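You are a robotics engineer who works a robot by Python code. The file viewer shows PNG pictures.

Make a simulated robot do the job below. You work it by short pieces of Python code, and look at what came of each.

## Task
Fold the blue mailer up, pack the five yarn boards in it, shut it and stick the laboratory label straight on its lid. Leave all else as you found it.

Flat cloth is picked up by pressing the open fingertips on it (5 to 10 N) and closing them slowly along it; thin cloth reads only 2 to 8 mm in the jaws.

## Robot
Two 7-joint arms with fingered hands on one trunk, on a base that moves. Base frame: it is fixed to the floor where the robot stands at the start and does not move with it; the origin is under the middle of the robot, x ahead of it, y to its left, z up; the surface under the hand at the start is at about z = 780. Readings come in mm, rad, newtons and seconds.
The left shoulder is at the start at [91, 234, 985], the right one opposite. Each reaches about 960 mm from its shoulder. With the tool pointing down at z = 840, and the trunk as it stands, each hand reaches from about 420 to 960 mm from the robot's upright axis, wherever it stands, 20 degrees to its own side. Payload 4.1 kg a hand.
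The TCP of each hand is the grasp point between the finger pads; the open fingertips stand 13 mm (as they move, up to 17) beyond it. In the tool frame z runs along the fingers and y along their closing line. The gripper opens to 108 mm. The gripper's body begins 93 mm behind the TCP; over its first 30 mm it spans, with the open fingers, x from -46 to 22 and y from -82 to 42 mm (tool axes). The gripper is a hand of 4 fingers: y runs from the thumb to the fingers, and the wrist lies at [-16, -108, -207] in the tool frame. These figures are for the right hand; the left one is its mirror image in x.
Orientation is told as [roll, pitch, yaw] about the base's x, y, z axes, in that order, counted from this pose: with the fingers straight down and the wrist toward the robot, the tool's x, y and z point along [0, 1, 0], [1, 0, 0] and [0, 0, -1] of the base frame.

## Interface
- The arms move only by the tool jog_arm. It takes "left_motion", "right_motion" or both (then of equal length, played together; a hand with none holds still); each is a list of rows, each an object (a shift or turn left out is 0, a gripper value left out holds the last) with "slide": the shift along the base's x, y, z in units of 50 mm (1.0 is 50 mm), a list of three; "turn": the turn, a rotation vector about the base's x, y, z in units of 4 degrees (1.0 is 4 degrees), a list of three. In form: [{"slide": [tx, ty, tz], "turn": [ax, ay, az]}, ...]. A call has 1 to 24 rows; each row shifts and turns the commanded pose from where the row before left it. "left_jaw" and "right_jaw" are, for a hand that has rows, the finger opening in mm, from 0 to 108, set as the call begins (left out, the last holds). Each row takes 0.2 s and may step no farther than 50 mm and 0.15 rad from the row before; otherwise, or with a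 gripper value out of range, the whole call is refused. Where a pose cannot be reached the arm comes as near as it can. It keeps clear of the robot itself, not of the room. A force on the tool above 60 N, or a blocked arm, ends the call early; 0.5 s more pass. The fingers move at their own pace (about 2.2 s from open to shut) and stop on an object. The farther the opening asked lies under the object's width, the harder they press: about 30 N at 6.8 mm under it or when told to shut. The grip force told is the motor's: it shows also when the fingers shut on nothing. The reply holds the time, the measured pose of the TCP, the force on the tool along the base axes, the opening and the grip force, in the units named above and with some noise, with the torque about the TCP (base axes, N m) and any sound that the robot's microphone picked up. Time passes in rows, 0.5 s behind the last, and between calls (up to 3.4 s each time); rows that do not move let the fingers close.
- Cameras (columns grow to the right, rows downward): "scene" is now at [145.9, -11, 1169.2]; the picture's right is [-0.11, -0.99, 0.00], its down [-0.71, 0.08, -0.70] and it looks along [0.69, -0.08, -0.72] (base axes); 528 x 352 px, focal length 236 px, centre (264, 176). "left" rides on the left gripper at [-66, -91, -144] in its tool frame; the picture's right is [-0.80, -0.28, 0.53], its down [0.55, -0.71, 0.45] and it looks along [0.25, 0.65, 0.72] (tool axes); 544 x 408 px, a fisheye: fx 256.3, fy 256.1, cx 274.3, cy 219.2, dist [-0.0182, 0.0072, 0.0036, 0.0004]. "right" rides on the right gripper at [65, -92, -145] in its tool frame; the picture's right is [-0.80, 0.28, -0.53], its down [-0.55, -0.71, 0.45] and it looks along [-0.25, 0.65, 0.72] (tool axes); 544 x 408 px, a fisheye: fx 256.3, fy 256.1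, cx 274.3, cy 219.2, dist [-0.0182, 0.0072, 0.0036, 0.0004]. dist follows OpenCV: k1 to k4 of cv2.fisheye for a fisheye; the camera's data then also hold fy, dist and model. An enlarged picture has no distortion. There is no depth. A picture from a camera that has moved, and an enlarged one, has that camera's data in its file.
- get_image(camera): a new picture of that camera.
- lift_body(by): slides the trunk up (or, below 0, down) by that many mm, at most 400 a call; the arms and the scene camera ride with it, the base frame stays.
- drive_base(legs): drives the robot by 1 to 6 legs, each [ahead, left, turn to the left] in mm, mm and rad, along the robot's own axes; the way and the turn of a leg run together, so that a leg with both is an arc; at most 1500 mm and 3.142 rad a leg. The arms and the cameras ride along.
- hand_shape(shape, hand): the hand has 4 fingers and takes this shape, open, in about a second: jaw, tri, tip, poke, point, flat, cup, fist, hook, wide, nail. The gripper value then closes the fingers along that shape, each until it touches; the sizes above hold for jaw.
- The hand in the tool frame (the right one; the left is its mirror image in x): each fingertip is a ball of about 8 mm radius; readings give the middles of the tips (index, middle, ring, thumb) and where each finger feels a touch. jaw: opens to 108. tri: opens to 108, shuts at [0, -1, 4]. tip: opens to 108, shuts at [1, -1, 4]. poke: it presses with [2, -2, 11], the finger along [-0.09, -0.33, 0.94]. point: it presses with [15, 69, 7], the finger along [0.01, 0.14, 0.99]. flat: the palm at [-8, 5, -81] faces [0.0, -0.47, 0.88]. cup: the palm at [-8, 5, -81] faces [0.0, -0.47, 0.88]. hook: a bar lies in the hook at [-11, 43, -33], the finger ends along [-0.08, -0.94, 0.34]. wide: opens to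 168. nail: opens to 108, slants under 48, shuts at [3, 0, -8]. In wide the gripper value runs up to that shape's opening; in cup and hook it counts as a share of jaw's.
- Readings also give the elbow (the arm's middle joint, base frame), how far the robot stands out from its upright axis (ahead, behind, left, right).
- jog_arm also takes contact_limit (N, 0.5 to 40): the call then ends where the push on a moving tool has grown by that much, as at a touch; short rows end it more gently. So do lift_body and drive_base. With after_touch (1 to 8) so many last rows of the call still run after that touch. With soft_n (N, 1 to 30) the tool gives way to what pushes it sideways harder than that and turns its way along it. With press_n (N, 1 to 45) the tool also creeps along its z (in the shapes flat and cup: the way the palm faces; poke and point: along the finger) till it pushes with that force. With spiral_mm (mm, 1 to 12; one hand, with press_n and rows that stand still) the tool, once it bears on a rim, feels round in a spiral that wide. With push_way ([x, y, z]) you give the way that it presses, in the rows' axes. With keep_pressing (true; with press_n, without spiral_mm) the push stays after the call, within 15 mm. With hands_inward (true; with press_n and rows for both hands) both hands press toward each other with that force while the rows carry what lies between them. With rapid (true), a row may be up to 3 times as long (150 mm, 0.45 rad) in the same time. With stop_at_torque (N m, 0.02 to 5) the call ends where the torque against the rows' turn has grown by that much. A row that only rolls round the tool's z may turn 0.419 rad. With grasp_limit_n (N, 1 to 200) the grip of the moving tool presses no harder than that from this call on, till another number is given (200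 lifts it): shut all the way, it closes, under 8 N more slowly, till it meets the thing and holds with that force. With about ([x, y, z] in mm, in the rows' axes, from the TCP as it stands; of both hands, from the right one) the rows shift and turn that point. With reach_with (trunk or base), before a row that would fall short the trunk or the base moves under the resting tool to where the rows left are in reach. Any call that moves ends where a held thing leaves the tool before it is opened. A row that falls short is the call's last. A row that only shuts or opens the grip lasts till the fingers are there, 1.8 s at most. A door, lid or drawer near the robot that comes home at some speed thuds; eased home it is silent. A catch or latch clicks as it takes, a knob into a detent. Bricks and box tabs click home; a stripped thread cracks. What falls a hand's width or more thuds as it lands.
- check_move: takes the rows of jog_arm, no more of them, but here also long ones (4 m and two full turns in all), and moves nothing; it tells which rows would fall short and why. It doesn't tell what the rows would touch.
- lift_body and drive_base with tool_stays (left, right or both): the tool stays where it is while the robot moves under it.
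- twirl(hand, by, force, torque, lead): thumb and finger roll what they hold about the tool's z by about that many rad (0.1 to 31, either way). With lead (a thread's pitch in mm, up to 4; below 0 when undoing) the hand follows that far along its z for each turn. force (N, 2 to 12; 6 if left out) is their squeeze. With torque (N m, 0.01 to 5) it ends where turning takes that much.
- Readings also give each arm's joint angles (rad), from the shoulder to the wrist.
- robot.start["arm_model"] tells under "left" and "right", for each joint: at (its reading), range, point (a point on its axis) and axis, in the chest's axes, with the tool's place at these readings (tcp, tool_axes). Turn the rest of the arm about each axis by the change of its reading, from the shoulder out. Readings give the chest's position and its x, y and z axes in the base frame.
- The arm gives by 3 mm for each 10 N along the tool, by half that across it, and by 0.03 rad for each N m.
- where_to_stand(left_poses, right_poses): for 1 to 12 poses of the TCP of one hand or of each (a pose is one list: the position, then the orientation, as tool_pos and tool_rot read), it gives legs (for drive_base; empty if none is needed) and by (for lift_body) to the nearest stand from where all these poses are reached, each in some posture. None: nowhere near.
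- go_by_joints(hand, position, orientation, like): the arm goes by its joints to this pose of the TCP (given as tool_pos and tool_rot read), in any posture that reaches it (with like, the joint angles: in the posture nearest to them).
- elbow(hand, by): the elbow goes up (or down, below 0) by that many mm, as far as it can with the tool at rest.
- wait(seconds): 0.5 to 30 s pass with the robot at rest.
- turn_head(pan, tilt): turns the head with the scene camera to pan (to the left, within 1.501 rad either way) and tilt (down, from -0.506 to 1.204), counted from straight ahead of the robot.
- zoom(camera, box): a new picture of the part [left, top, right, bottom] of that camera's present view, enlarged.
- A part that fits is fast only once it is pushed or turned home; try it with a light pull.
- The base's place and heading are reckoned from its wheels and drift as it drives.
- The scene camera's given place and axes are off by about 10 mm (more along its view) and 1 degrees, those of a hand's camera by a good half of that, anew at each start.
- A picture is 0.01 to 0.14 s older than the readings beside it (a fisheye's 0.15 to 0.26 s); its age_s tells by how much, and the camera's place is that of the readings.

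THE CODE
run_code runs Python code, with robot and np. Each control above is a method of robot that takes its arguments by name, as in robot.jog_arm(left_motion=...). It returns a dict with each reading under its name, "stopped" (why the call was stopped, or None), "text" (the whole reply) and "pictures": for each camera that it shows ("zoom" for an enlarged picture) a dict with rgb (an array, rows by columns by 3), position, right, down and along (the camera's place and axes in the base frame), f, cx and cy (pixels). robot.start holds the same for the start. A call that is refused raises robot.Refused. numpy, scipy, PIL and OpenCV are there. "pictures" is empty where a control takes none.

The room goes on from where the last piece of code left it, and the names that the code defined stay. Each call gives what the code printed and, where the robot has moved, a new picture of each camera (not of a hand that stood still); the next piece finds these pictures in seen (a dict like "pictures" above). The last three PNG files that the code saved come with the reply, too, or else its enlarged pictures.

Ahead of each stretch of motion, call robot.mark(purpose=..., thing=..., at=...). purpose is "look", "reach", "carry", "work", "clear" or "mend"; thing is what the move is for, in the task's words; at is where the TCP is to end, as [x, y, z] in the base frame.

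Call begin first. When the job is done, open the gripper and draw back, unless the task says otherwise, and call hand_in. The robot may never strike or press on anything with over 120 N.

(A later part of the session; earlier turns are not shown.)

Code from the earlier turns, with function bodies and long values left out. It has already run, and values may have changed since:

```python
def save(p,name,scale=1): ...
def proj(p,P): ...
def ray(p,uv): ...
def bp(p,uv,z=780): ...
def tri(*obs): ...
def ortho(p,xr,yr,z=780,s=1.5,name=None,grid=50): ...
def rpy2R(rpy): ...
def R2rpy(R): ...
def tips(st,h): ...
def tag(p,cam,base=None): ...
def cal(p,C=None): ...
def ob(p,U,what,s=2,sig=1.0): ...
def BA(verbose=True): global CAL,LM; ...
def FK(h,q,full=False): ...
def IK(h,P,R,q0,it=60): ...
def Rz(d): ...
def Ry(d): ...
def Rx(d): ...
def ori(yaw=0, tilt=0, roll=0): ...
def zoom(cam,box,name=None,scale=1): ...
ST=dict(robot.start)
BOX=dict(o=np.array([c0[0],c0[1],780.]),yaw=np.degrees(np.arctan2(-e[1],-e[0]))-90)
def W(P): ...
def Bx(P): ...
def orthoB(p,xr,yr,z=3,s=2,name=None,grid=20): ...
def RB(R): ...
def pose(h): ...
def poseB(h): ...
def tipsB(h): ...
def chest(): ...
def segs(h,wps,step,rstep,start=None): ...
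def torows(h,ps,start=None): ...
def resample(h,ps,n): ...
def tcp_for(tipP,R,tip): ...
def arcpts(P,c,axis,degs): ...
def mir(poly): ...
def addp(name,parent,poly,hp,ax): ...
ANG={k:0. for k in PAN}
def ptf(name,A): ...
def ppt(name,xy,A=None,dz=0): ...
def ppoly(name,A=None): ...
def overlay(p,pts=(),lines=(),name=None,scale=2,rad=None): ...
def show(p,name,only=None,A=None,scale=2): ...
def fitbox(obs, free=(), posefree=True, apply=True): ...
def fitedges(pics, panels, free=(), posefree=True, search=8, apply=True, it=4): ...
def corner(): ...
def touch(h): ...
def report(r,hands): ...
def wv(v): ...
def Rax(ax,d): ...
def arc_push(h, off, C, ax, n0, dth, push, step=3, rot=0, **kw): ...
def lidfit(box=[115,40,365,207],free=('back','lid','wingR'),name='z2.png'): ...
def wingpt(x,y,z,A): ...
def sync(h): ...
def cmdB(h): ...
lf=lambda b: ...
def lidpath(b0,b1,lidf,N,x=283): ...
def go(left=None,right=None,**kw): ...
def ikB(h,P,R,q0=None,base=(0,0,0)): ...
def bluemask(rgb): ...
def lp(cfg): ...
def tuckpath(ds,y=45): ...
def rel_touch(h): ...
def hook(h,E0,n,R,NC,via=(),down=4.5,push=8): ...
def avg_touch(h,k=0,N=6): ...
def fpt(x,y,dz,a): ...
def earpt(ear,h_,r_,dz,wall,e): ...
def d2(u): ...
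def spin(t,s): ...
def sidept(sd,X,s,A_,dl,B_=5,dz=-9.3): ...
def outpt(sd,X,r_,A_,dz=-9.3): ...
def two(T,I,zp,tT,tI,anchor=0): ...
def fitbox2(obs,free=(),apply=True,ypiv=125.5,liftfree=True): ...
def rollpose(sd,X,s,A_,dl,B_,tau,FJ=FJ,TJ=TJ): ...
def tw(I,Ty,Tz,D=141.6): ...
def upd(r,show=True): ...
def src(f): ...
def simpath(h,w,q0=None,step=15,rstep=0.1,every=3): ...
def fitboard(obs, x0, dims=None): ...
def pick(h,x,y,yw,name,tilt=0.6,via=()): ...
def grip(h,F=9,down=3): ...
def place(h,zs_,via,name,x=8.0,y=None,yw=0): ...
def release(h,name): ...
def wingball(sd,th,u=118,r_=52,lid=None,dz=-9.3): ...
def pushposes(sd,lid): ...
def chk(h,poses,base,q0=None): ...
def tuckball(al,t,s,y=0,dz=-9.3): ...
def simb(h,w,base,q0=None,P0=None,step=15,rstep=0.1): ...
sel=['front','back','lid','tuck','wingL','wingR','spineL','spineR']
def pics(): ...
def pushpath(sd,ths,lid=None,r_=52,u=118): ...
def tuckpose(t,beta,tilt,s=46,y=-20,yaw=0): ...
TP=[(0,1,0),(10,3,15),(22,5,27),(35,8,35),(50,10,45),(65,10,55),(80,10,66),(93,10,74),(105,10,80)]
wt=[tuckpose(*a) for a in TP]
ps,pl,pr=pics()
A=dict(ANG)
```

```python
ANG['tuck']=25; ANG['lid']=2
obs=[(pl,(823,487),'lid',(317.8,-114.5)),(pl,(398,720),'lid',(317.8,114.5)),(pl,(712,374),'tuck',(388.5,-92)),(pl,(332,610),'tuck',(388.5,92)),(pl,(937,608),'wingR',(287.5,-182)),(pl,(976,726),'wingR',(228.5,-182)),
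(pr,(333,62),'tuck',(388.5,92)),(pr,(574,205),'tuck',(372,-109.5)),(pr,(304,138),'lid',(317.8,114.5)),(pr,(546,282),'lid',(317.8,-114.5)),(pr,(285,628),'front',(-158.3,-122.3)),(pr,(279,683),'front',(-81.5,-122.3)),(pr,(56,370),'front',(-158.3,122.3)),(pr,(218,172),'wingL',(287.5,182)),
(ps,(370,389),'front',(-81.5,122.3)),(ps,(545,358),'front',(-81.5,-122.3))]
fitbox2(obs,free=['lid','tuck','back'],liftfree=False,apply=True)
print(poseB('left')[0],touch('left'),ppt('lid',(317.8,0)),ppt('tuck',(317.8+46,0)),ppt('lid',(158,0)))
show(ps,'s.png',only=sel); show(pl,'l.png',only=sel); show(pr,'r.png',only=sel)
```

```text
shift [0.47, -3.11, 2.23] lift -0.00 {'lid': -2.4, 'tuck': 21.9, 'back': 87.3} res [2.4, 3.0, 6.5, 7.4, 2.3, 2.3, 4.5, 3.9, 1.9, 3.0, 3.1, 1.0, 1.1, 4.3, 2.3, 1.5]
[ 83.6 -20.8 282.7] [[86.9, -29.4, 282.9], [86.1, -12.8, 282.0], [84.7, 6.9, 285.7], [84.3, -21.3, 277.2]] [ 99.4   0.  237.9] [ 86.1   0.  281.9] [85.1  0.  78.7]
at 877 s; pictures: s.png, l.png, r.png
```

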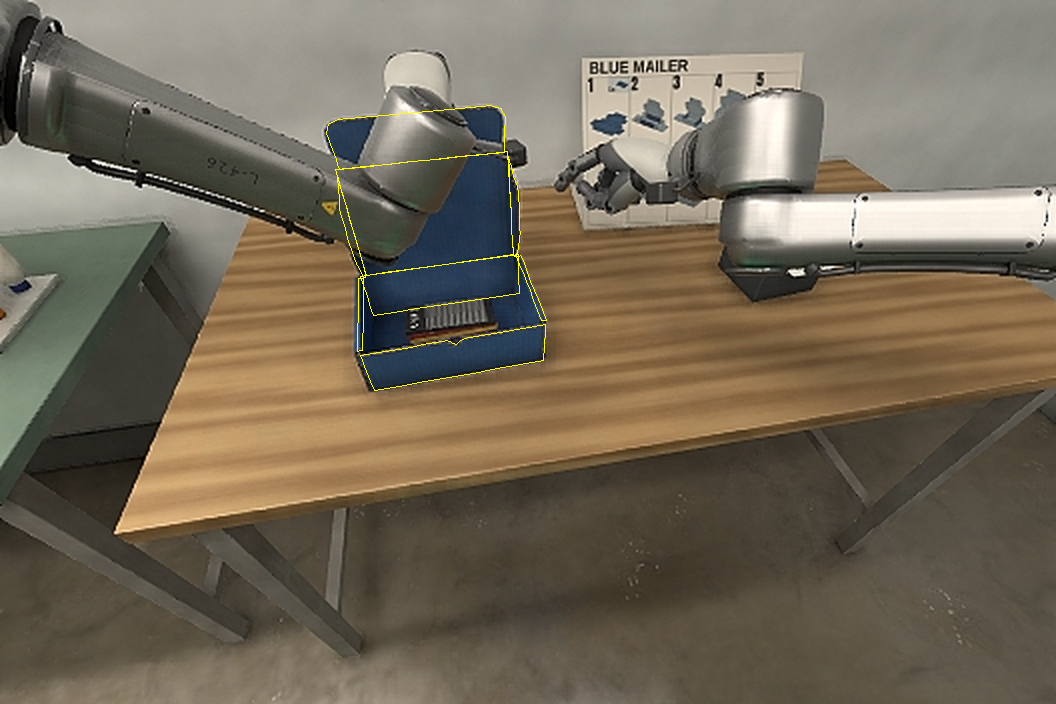

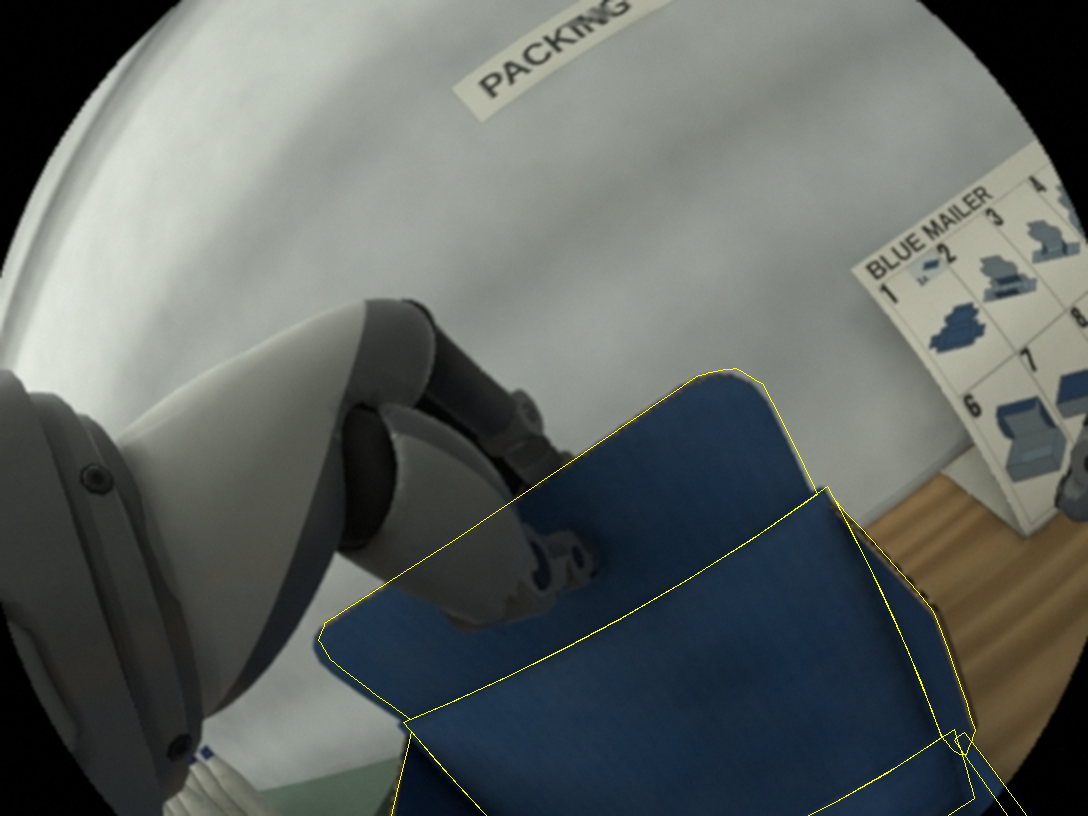

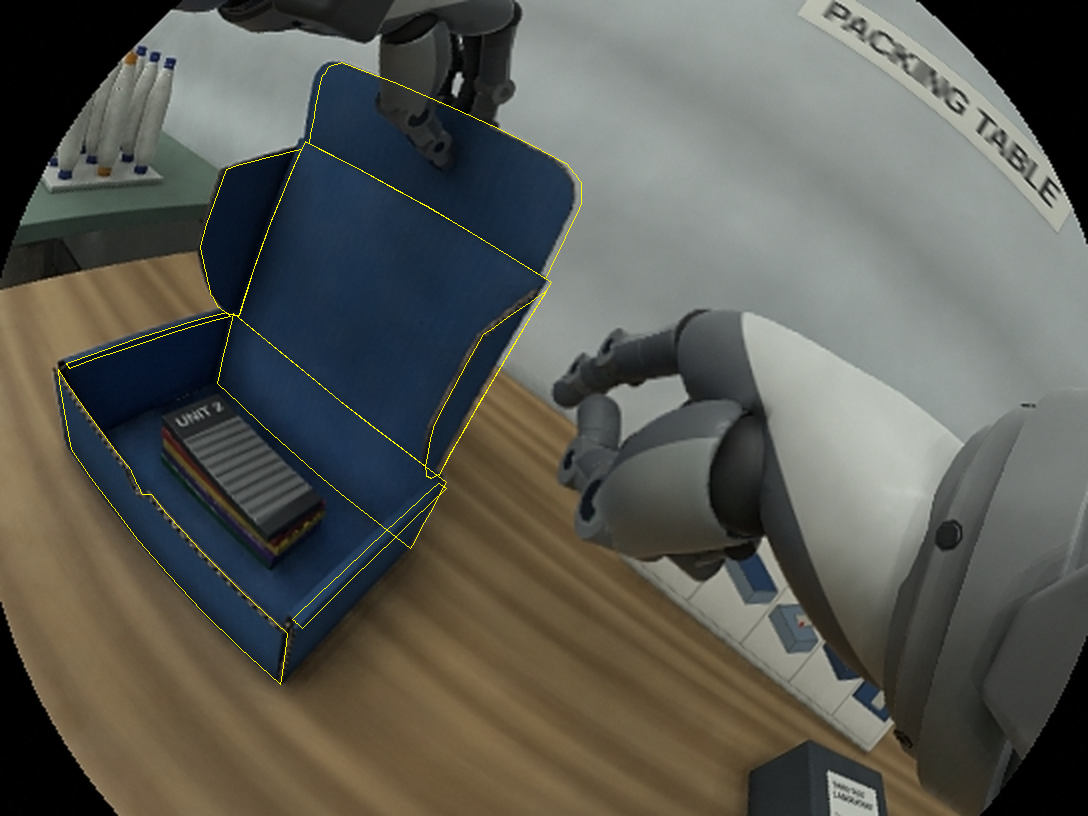

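```python
ANG['lid']+=ANG['back']-85; ANG['back']=85.0
Pc,Rc=cmdB('left'); print(Pc)
r=go(left=[((82,-20,271),ori(-2,49),2),((77,-20,265),ori(-2,54),2.5)],rstep=0.05,contact_limit=8)
print(Bx(ST['left_elbow']))
ps,pl,pr=pics()
A=dict(ANG); A['lid']=90-ANG['back']-10; A['tuck']=62
show(ps,'s.png',only=sel,A=A); show(pl,'l.png',only=sel,A=A); show(pr,'r.png',only=sel,A=A)
```

```text
[ 86.7 -20.3 275.6]
t=879.3 
  left P [ 75.2 -20.2 269.6] rpy [ -0.  -54.4  -2.6] F [-0.35, 0.1, 8.6] w 0.0 g 18.2 lag [ 1.8  0.2 -4.6] touch [[76.9, -29.4, 268.2], [78.9, -10.0, 267.0], [76.1, 6.7, 269.7], [76.2, -21.0, 265.8]]
  right F [-0.2  0.  -0.7]
[-209.5  302.6  464. ]
at 879 s; pictures: scene, left, s.png, l.png, r.png
```

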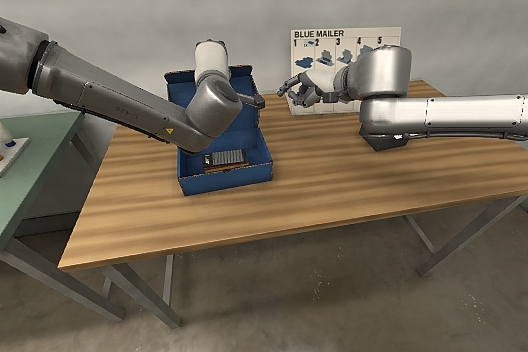

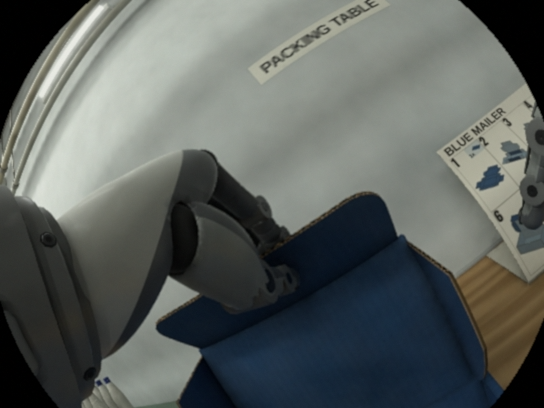

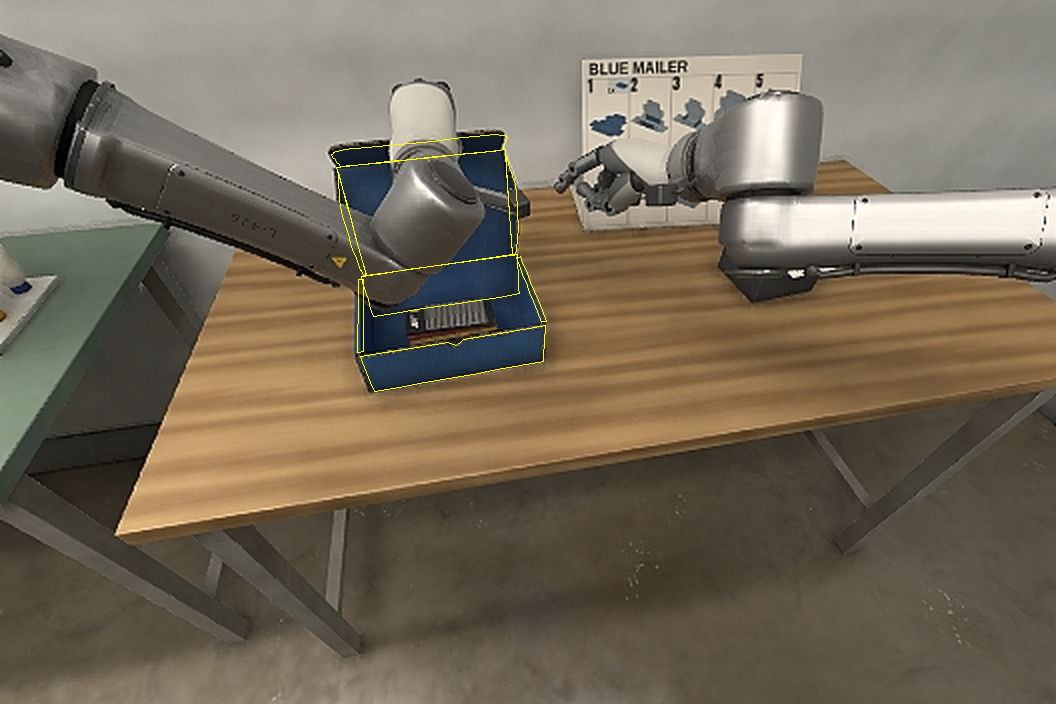

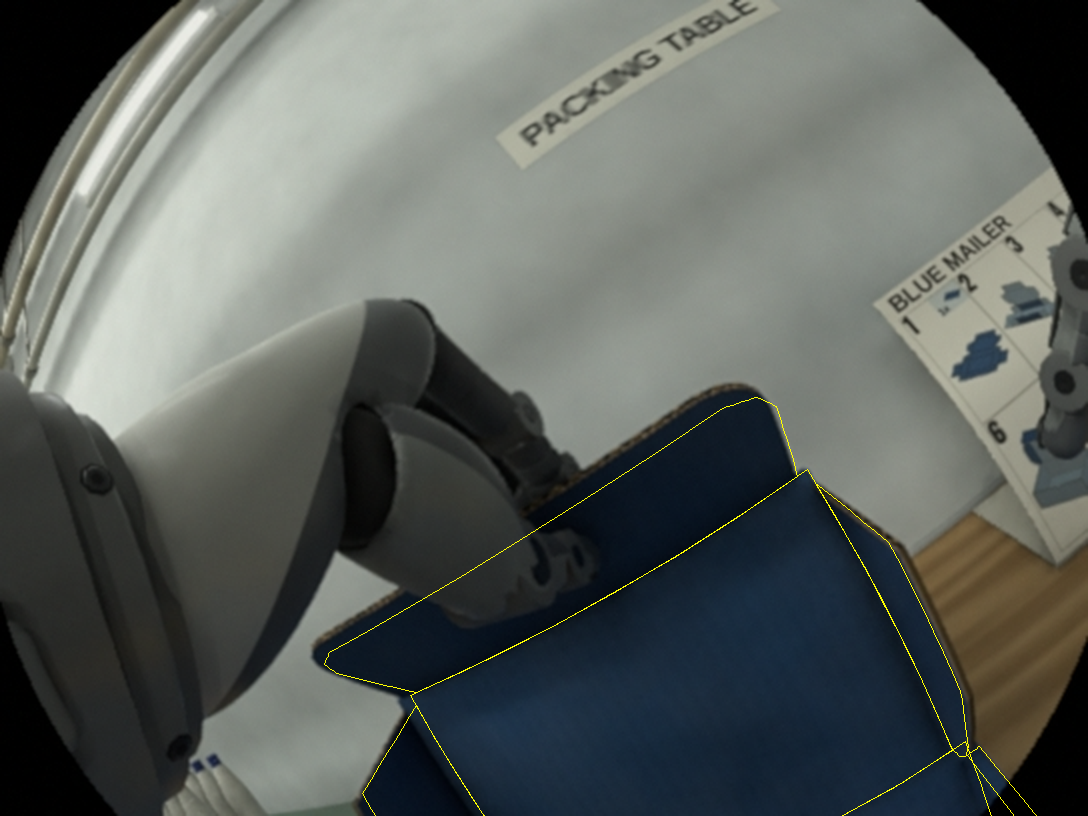

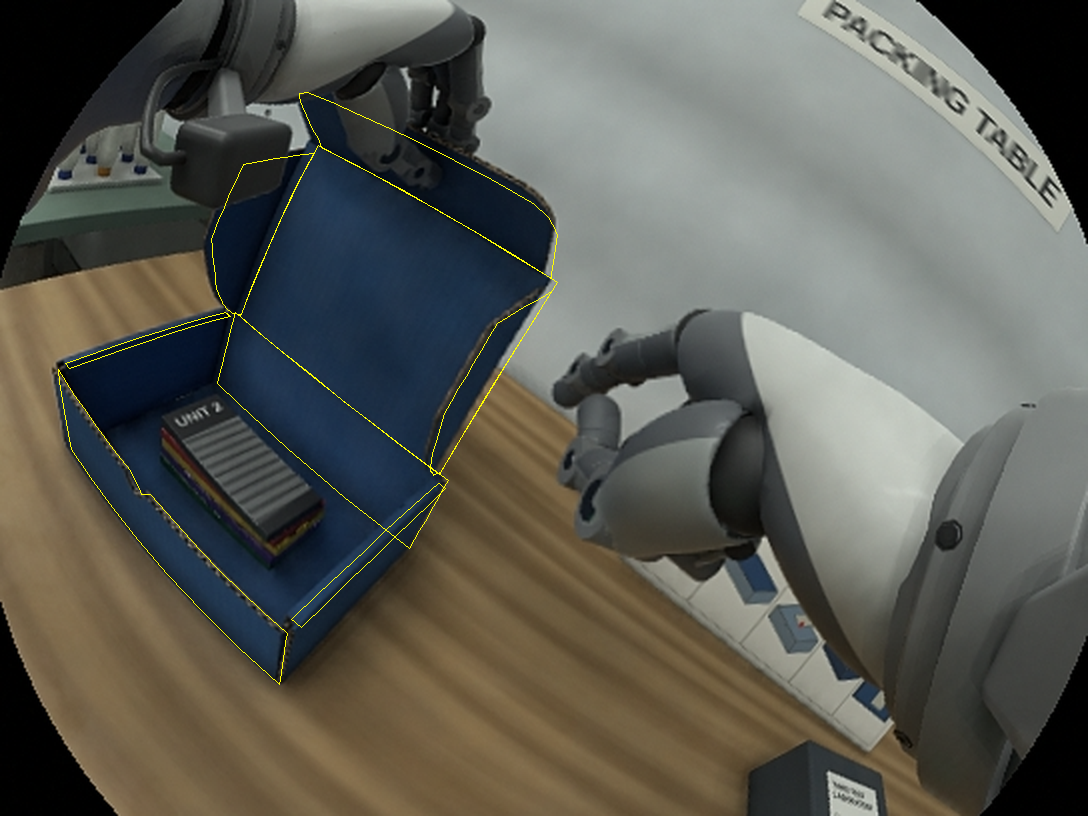

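```python
r=go(left=[((72,-20,256),ori(-2,62),4),((68,-20,246),ori(-2,70),4),((66,-20,238),ori(-2,76),4)],rstep=0.07)
print(Bx(ST['left_elbow']),ST['left_joint angles'])
ps,pl,pr=pics()
A=dict(ANG); A['lid']=90-ANG['back']-9; A['tuck']=98
show(ps,'s.png',only=sel,A=A); show(pl,'l.png',only=sel,A=A); show(pr,'r.png',only=sel,A=A)
```

```text
t=881.6 
  left P [ 64.  -20.7 240.6] rpy [  0.9 -76.5  -3.1] F [0.16, 0.16, 4.8] w 0.4 g 17.8 lag [ 2.   0.7 -2.6] touch [[68.8, -29.6, 239.3], [69.6, -10.7, 239.4], [64.5, 6.8, 240.0], [65.0, -22.2, 235.8]]
  right F [-0.  -0.6  0.4]
[-189.   283.4  379.6] [1.672, 0.548, -2.089, 1.716, -0.276, -1.796, 2.346]
at 882 s; pictures: scene, left, s.png, l.png, r.png
```

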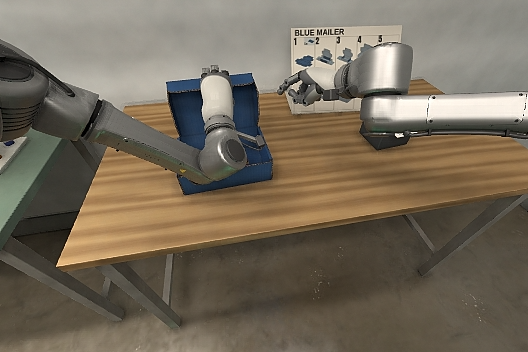

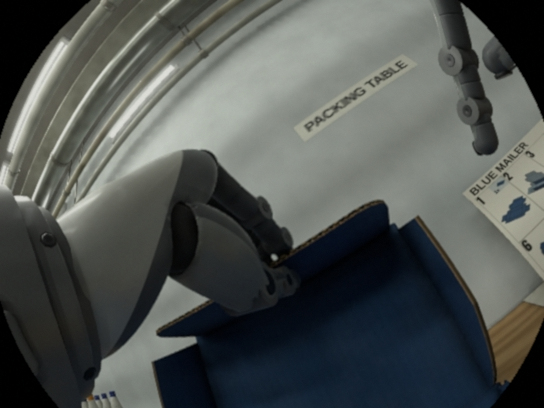

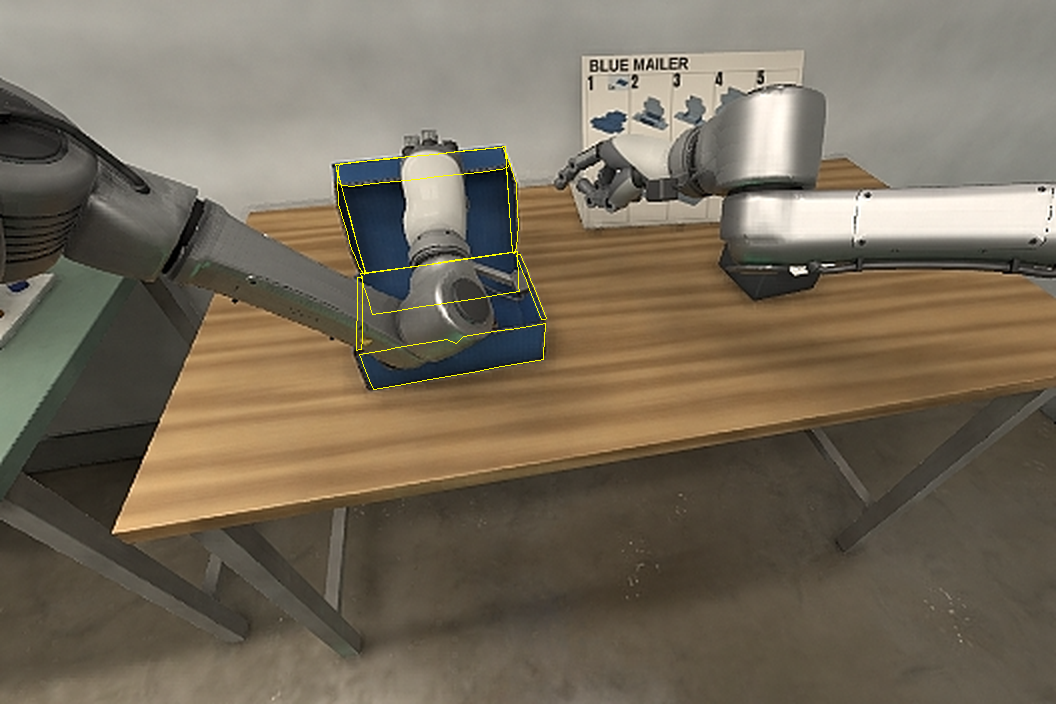

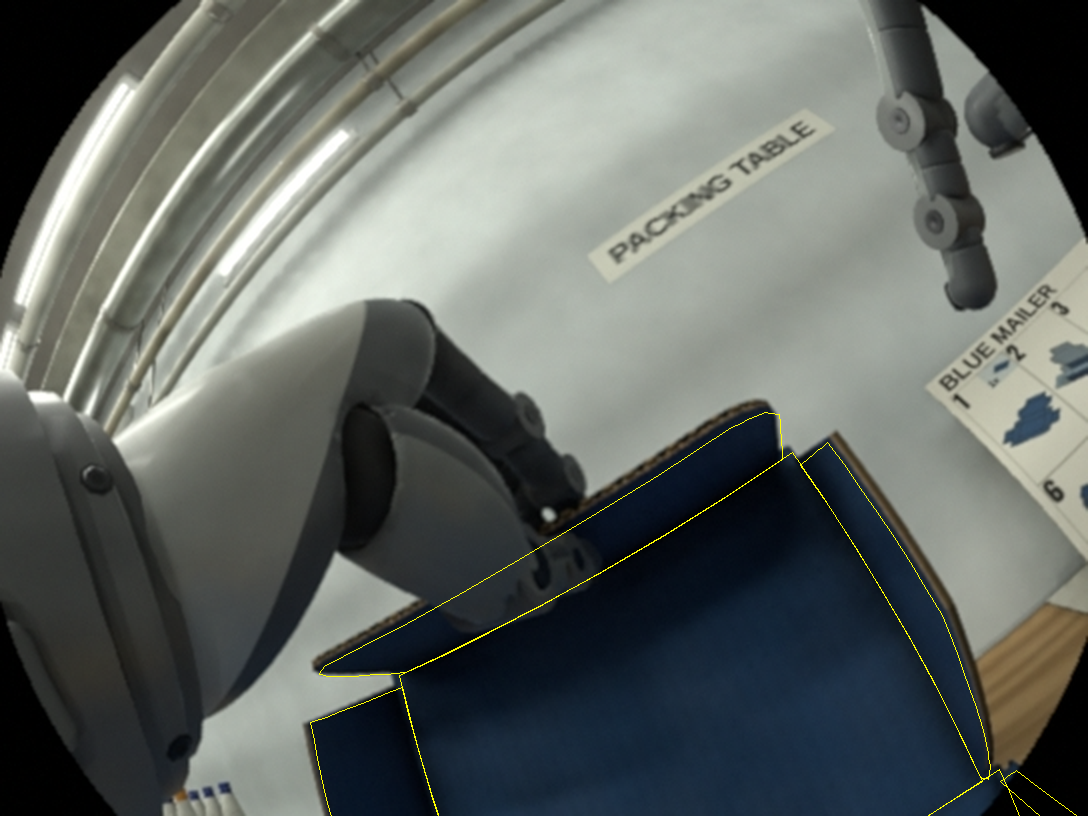

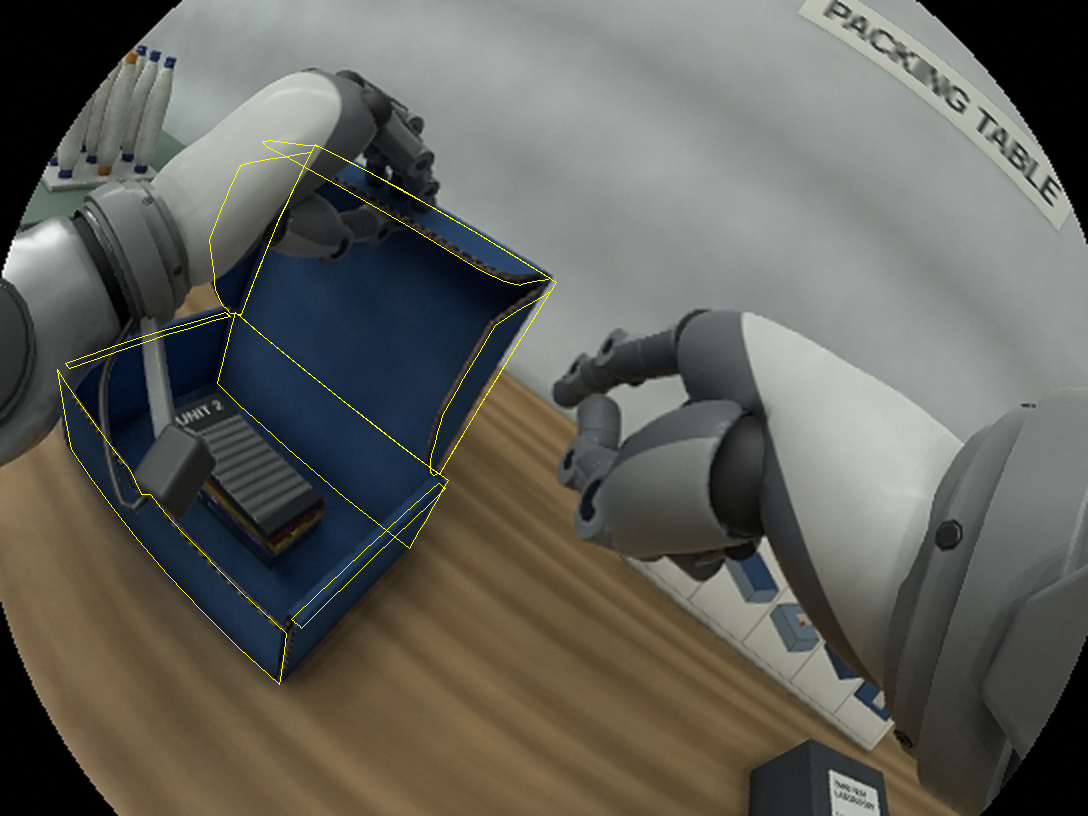

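```python
wback=[((66,-20,256),ori(-2,63),8),((55,-20,269),ori(-2,52),8)]
wout=[((15,-20,302),ori(-2,48)),((0,90,315),ori(-15,25)),((40,230,250),ori(-55,8,-5)),((122,220,120),ori(-92,0,-8))]
wstop=[((122,80,70),ori(-97,0,-8)),((104,35,52),ori(-97,0,-8))]
q=simpath('left',wback+wout+wstop)
go(left=wback+wout+wstop,check=True)
print(Bx(ST['chest position']),BOX)
```

```text
[ 66. -20. 256.] [0.94, 0.37, -0.92, 1.69, -0.67, -1.29, 1.34] dmax 0.70 err 0/0 margin 0.71(j6) elbow [-249.  300.  121.] wrist [-167.    4.  254.]
[ 55. -20. 269.] [0.92, 0.23, -0.72, 1.76, -0.5, -1.38, 1.02] dmax 0.18 err 0/0 margin 0.63(j2) elbow [-260.  252.  103.] wrist [-174.    4.  311.]
[ 15. -20. 302.] [0.92, 0.09, -0.59, 1.87, -0.49, -1.52, 0.79] dmax 0.07 err 0/0 margin 0.48(j6) elbow [-270.  204.   98.] wrist [-211.    4.  360.]
[  0.  90. 315.] [1.28, 0.97, -0.9, 2.17, 0.66, -1.45, 1.24] dmax 0.28 err 0/0 margin 0.35(j4) elbow [-241.  461.  324.] wrist [-175.  154.  457.]
[ 40. 230. 250.] [1.2, 1.19, -0.77, 1.66, 1.79, -1.13, -0.11] dmax 0.17 err 0/0 margin 0.86(j4) elbow [-292.  531.  341.] wrist [-10. 361. 438.]
[122. 220. 120.] [1.43, 0.53, -0.58, 0.39, 1.58, -1.74, -1.29] dmax 0.35 err 14/1 margin 0.27(j6) elbow [-189.  301.  327.] wrist [154. 326. 326.]
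[122.  80.  70.] [1.43, 0.33, -0.64, 0.39, 1.58, -1.6, -1.25] dmax 0.02 err 24/2 margin 0.35(j4) elbow [-191.  227.  300.] wrist [150. 186. 276.]
[104.  35.  52.] [1.42, 0.26, -0.66, 0.39, 1.58, -1.55, -1.21] dmax 0.02 err 17/1 margin 0.35(j4) elbow [-195.  203.  290.] wrist [141. 141. 257.]
31 rows: left hand would fall short: row 19, 20, 22 (row 19: the arm is stretched; short by 4.0 mm and 0.017 rad; no clear posture reaches the last pose from here; it does with the base 100.0 mm ahead and 0.0 to the left; it does with the tool turned by [0.175, -0.489, -0.052] rad about the base axes; with reach_with the robot looks for a place from which the rows are in reach)
left fingertips at the last pose, as now bent (base frame): [[718.0, 212.0, 829.0], [735.0, 204.0, 826.0], [751.0, 197.0, 829.0], [731.0, 221.0, 828.0]]
[-684.8   44.1  312.3] {'o': array([618.9, 210.8, 780. ]), 'yaw': np.float64(-17.789372107667205)}
at 882 s; pictures: scene
```

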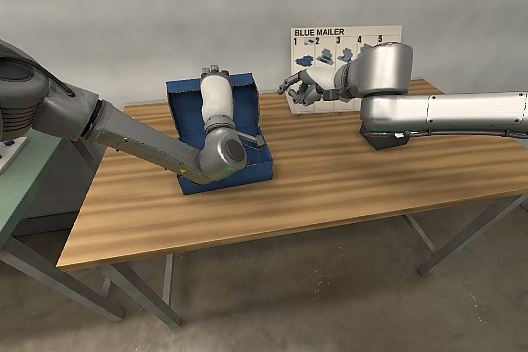

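```python
wout=[((15,-20,302),ori(-2,48)),((0,90,315),ori(-15,25)),((40,230,250),ori(-55,8,-3))]
wstop=[((95,150,170),ori(-85,0,-3)),((110,60,110),ori(-97,0,-3)),((108,45,58),ori(-97,0,-3))]
go(left=wback+wout+wstop,check=True)
robot.mark(purpose='clear',thing='tuck flap of the lid',at=W([40,230,250]).tolist())
r=go(left=wback,rstep=0.1)
r=go(left=[wback[-1]]*2,left_jaw=36,grasp_limit_n=200,quiet=True)
r=go(left=wout[:1],quiet=True,step=25)
r=go(left=wout[1:],left_jaw=108)
print(Bx(ST['left_elbow']),ST['left_joint angles'])
ps,pl,pr=pics()
A=dict(ANG); A['lid']=90-ANG['back']-2; A['tuck']=52
show(ps,'s.png',only=sel,A=A); show(pl,'l.png',only=sel,A=A); show(pr,'r.png',only=sel,A=A)
```

```text
28 rows: every row is in reach
left fingertips at the last pose, as now bent (base frame): [[725.0, 220.0, 834.0], [742.0, 212.0, 833.0], [758.0, 205.0, 837.0], [738.0, 229.0, 834.0]]
t=884.0 
  left P [ 55.2 -19.8 268.5] rpy [  0.1 -52.3  -2. ] F [0.21, 1.64, 1.8] w 1.0 g 18.0 lag [-0.2 -0.2  0.5] touch [[58.6, -29.1, 265.9], [58.2, -9.3, 265.3], [54.4, 6.6, 268.4], [54.6, -20.5, 263.9]]
  right F [1.  0.3 0. ]
t=889.4 
  left P [ 39.7 231.4 249.6] rpy [ -3.   -8.1 -54.7] F [0.11, -1.33, -0.2] w 105.9 g 0.0 lag [ 0.3 -1.4  0.4] touch None
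  right F [-0.1  0.3 -1. ]
[-320.7  518.8  482.1] [1.826, 1.319, -1.702, 1.681, 2.224, -0.7, -0.318]
at 889 s; pictures: scene, left, s.png, l.png, r.png
```

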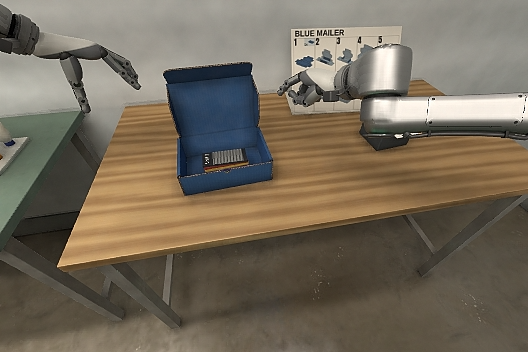

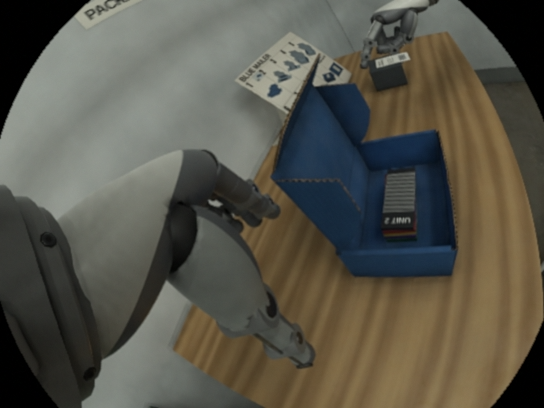

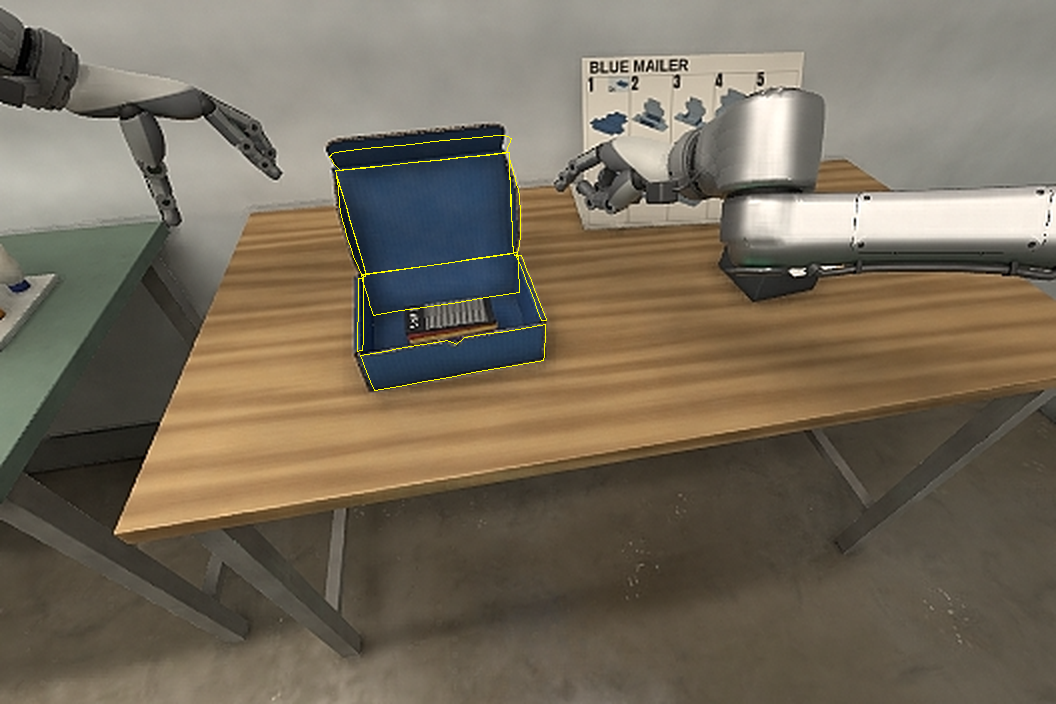

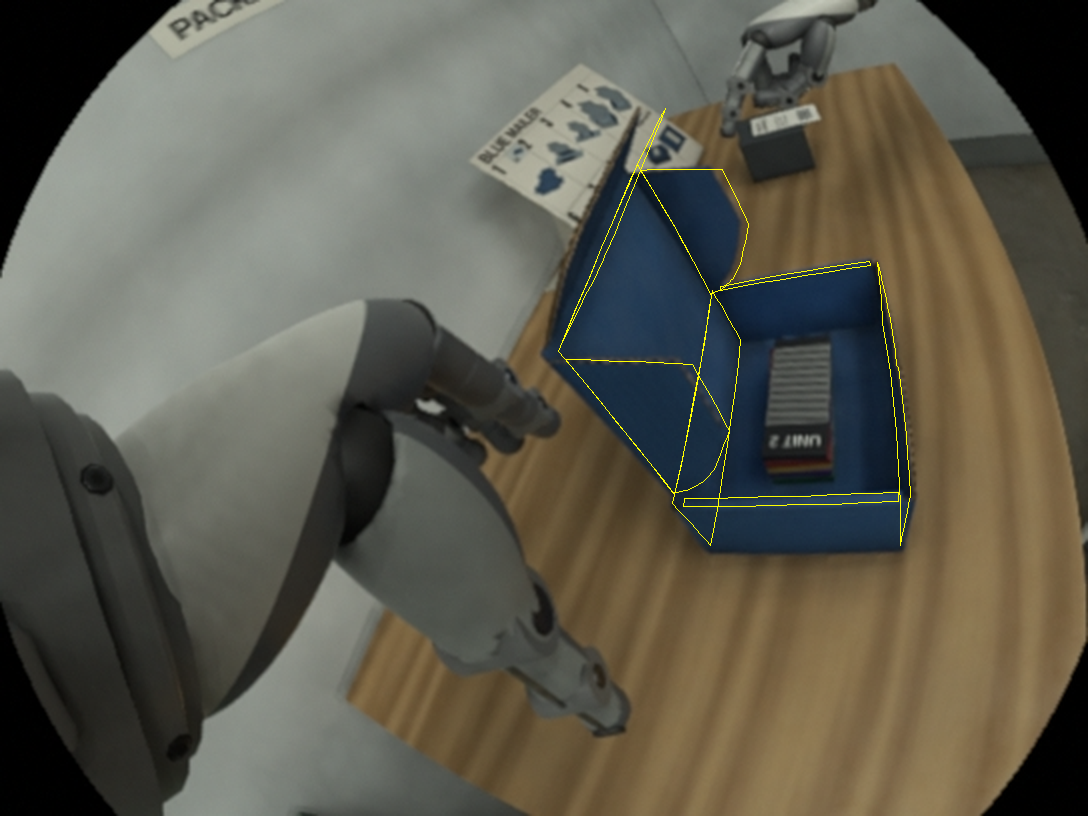

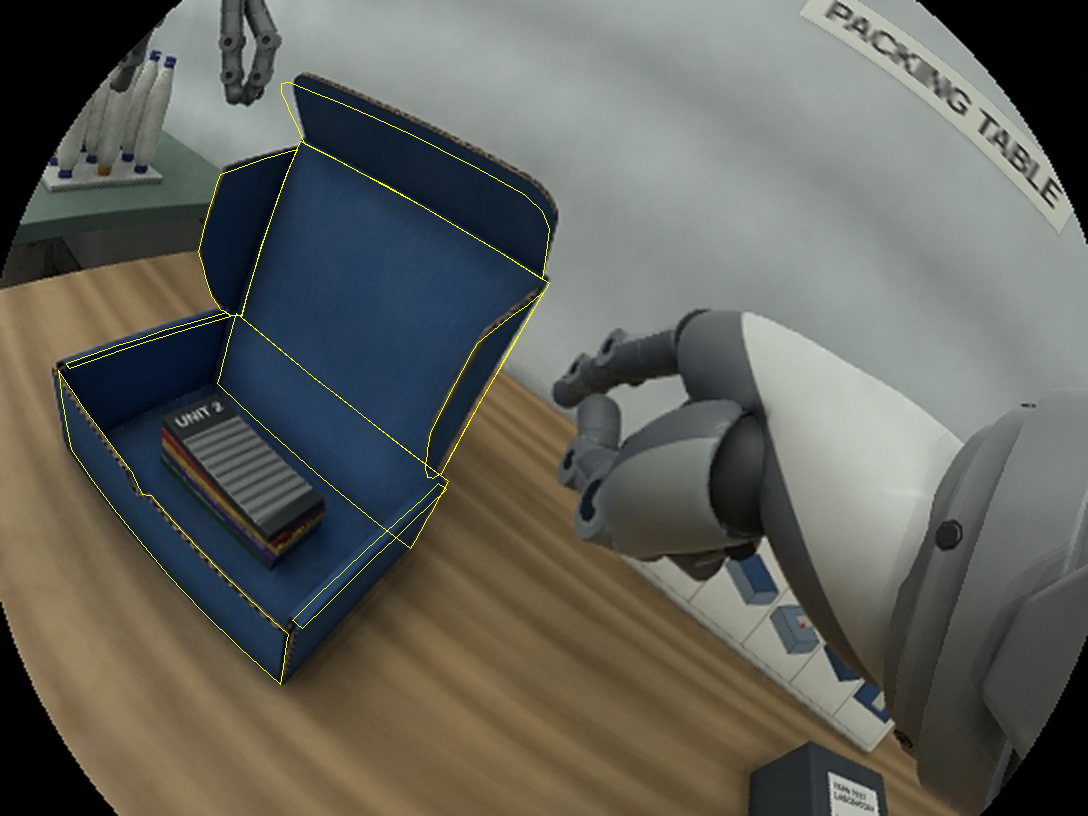

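```python
ANG['tuck']=43; ANG['lid']=2
obs=[(pl,(637,110),'tuck',(383,-104)),(pl,(551,352),'lid',(317.8,114.5)),(pl,(633,168),'lid',(317.8,-114.5)),(pl,(692,362),'wingL',(287.5,182)),(pl,(731,428),'wingL',(228.5,182)),(pl,(717,169),'wingR',(287.5,-182)),(pl,(746,224),'wingR',(228.5,-182)),
(pl,(912,495),'front',(-158.3,122.3)),(pl,(903,547),'front',(-81.5,122.3)),(pl,(711,547),'back',(81.5,122.3)),(pl,(672,505),'back',(158,122.3)),(pl,(879,263),'front',(-158.3,-122.3)),
(pr,(295,80),'tuck',(383,104)),(pr,(303,74),'tuck',(388.5,92)),(pr,(556,215),'tuck',(372,-109.5)),(pr,(301,140),'lid',(317.8,114.5)),(pr,(547,281),'lid',(317.8,-114.5)),(pr,(285,628),'front',(-158.3,-122.3)),(pr,(279,683),'front',(-81.5,-122.3)),(pr,(56,370),'front',(-158.3,122.3)),(pr,(221,170),'wingL',(287.5,182)),(pr,(481,333),'wingR',(287.5,-182)),(pr,(446,480),'back',(158,-122.3)),
(ps,(371,389),'front',(-81.5,122.3)),(ps,(544,359),'front',(-81.5,-122.3)),(ps,(329,146),'tuck',(383,104)),(ps,(503,127),'tuck',(383,-104))]
fitbox2(obs,free=['lid','tuck','back','front','wingL','wingR'],liftfree=False,apply=True)
print(ppt('lid',(158,0)),ppt('lid',(317.8,0)),ppt('tuck',(388.5,0)),ppt('front',(-158.3,50)))
show(ps,'s.png',only=sel); show(pl,'l.png',only=sel); show(pr,'r.png',only=sel)
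```

```text
shift [-0.53, 2.16, 0.51] lift 0.00 {'lid': -0.8, 'tuck': 45.4, 'back': 86.4, 'front': 86.4, 'wingL': 93.2, 'wingR': 90.6} res [5.1, 2.3, 0.8, 2.3, 1.2, 0.1, 0.3, 1.9, 0.5, 0.7, 2.1, 0.8, 2.1, 0.3, 1.3, 0.3, 0.5, 2.1, 0.2, 0.1, 1.2, 1.3, 0.6, 1.8, 0.9, 0.9, 0.4]
[86.2  0.  78.7] [ 98.3   0.  238. ] [ 51.9   0.  291.3] [-86.4  50.   78.9]
at 889 s; pictures: s.png, l.png, r.png
```

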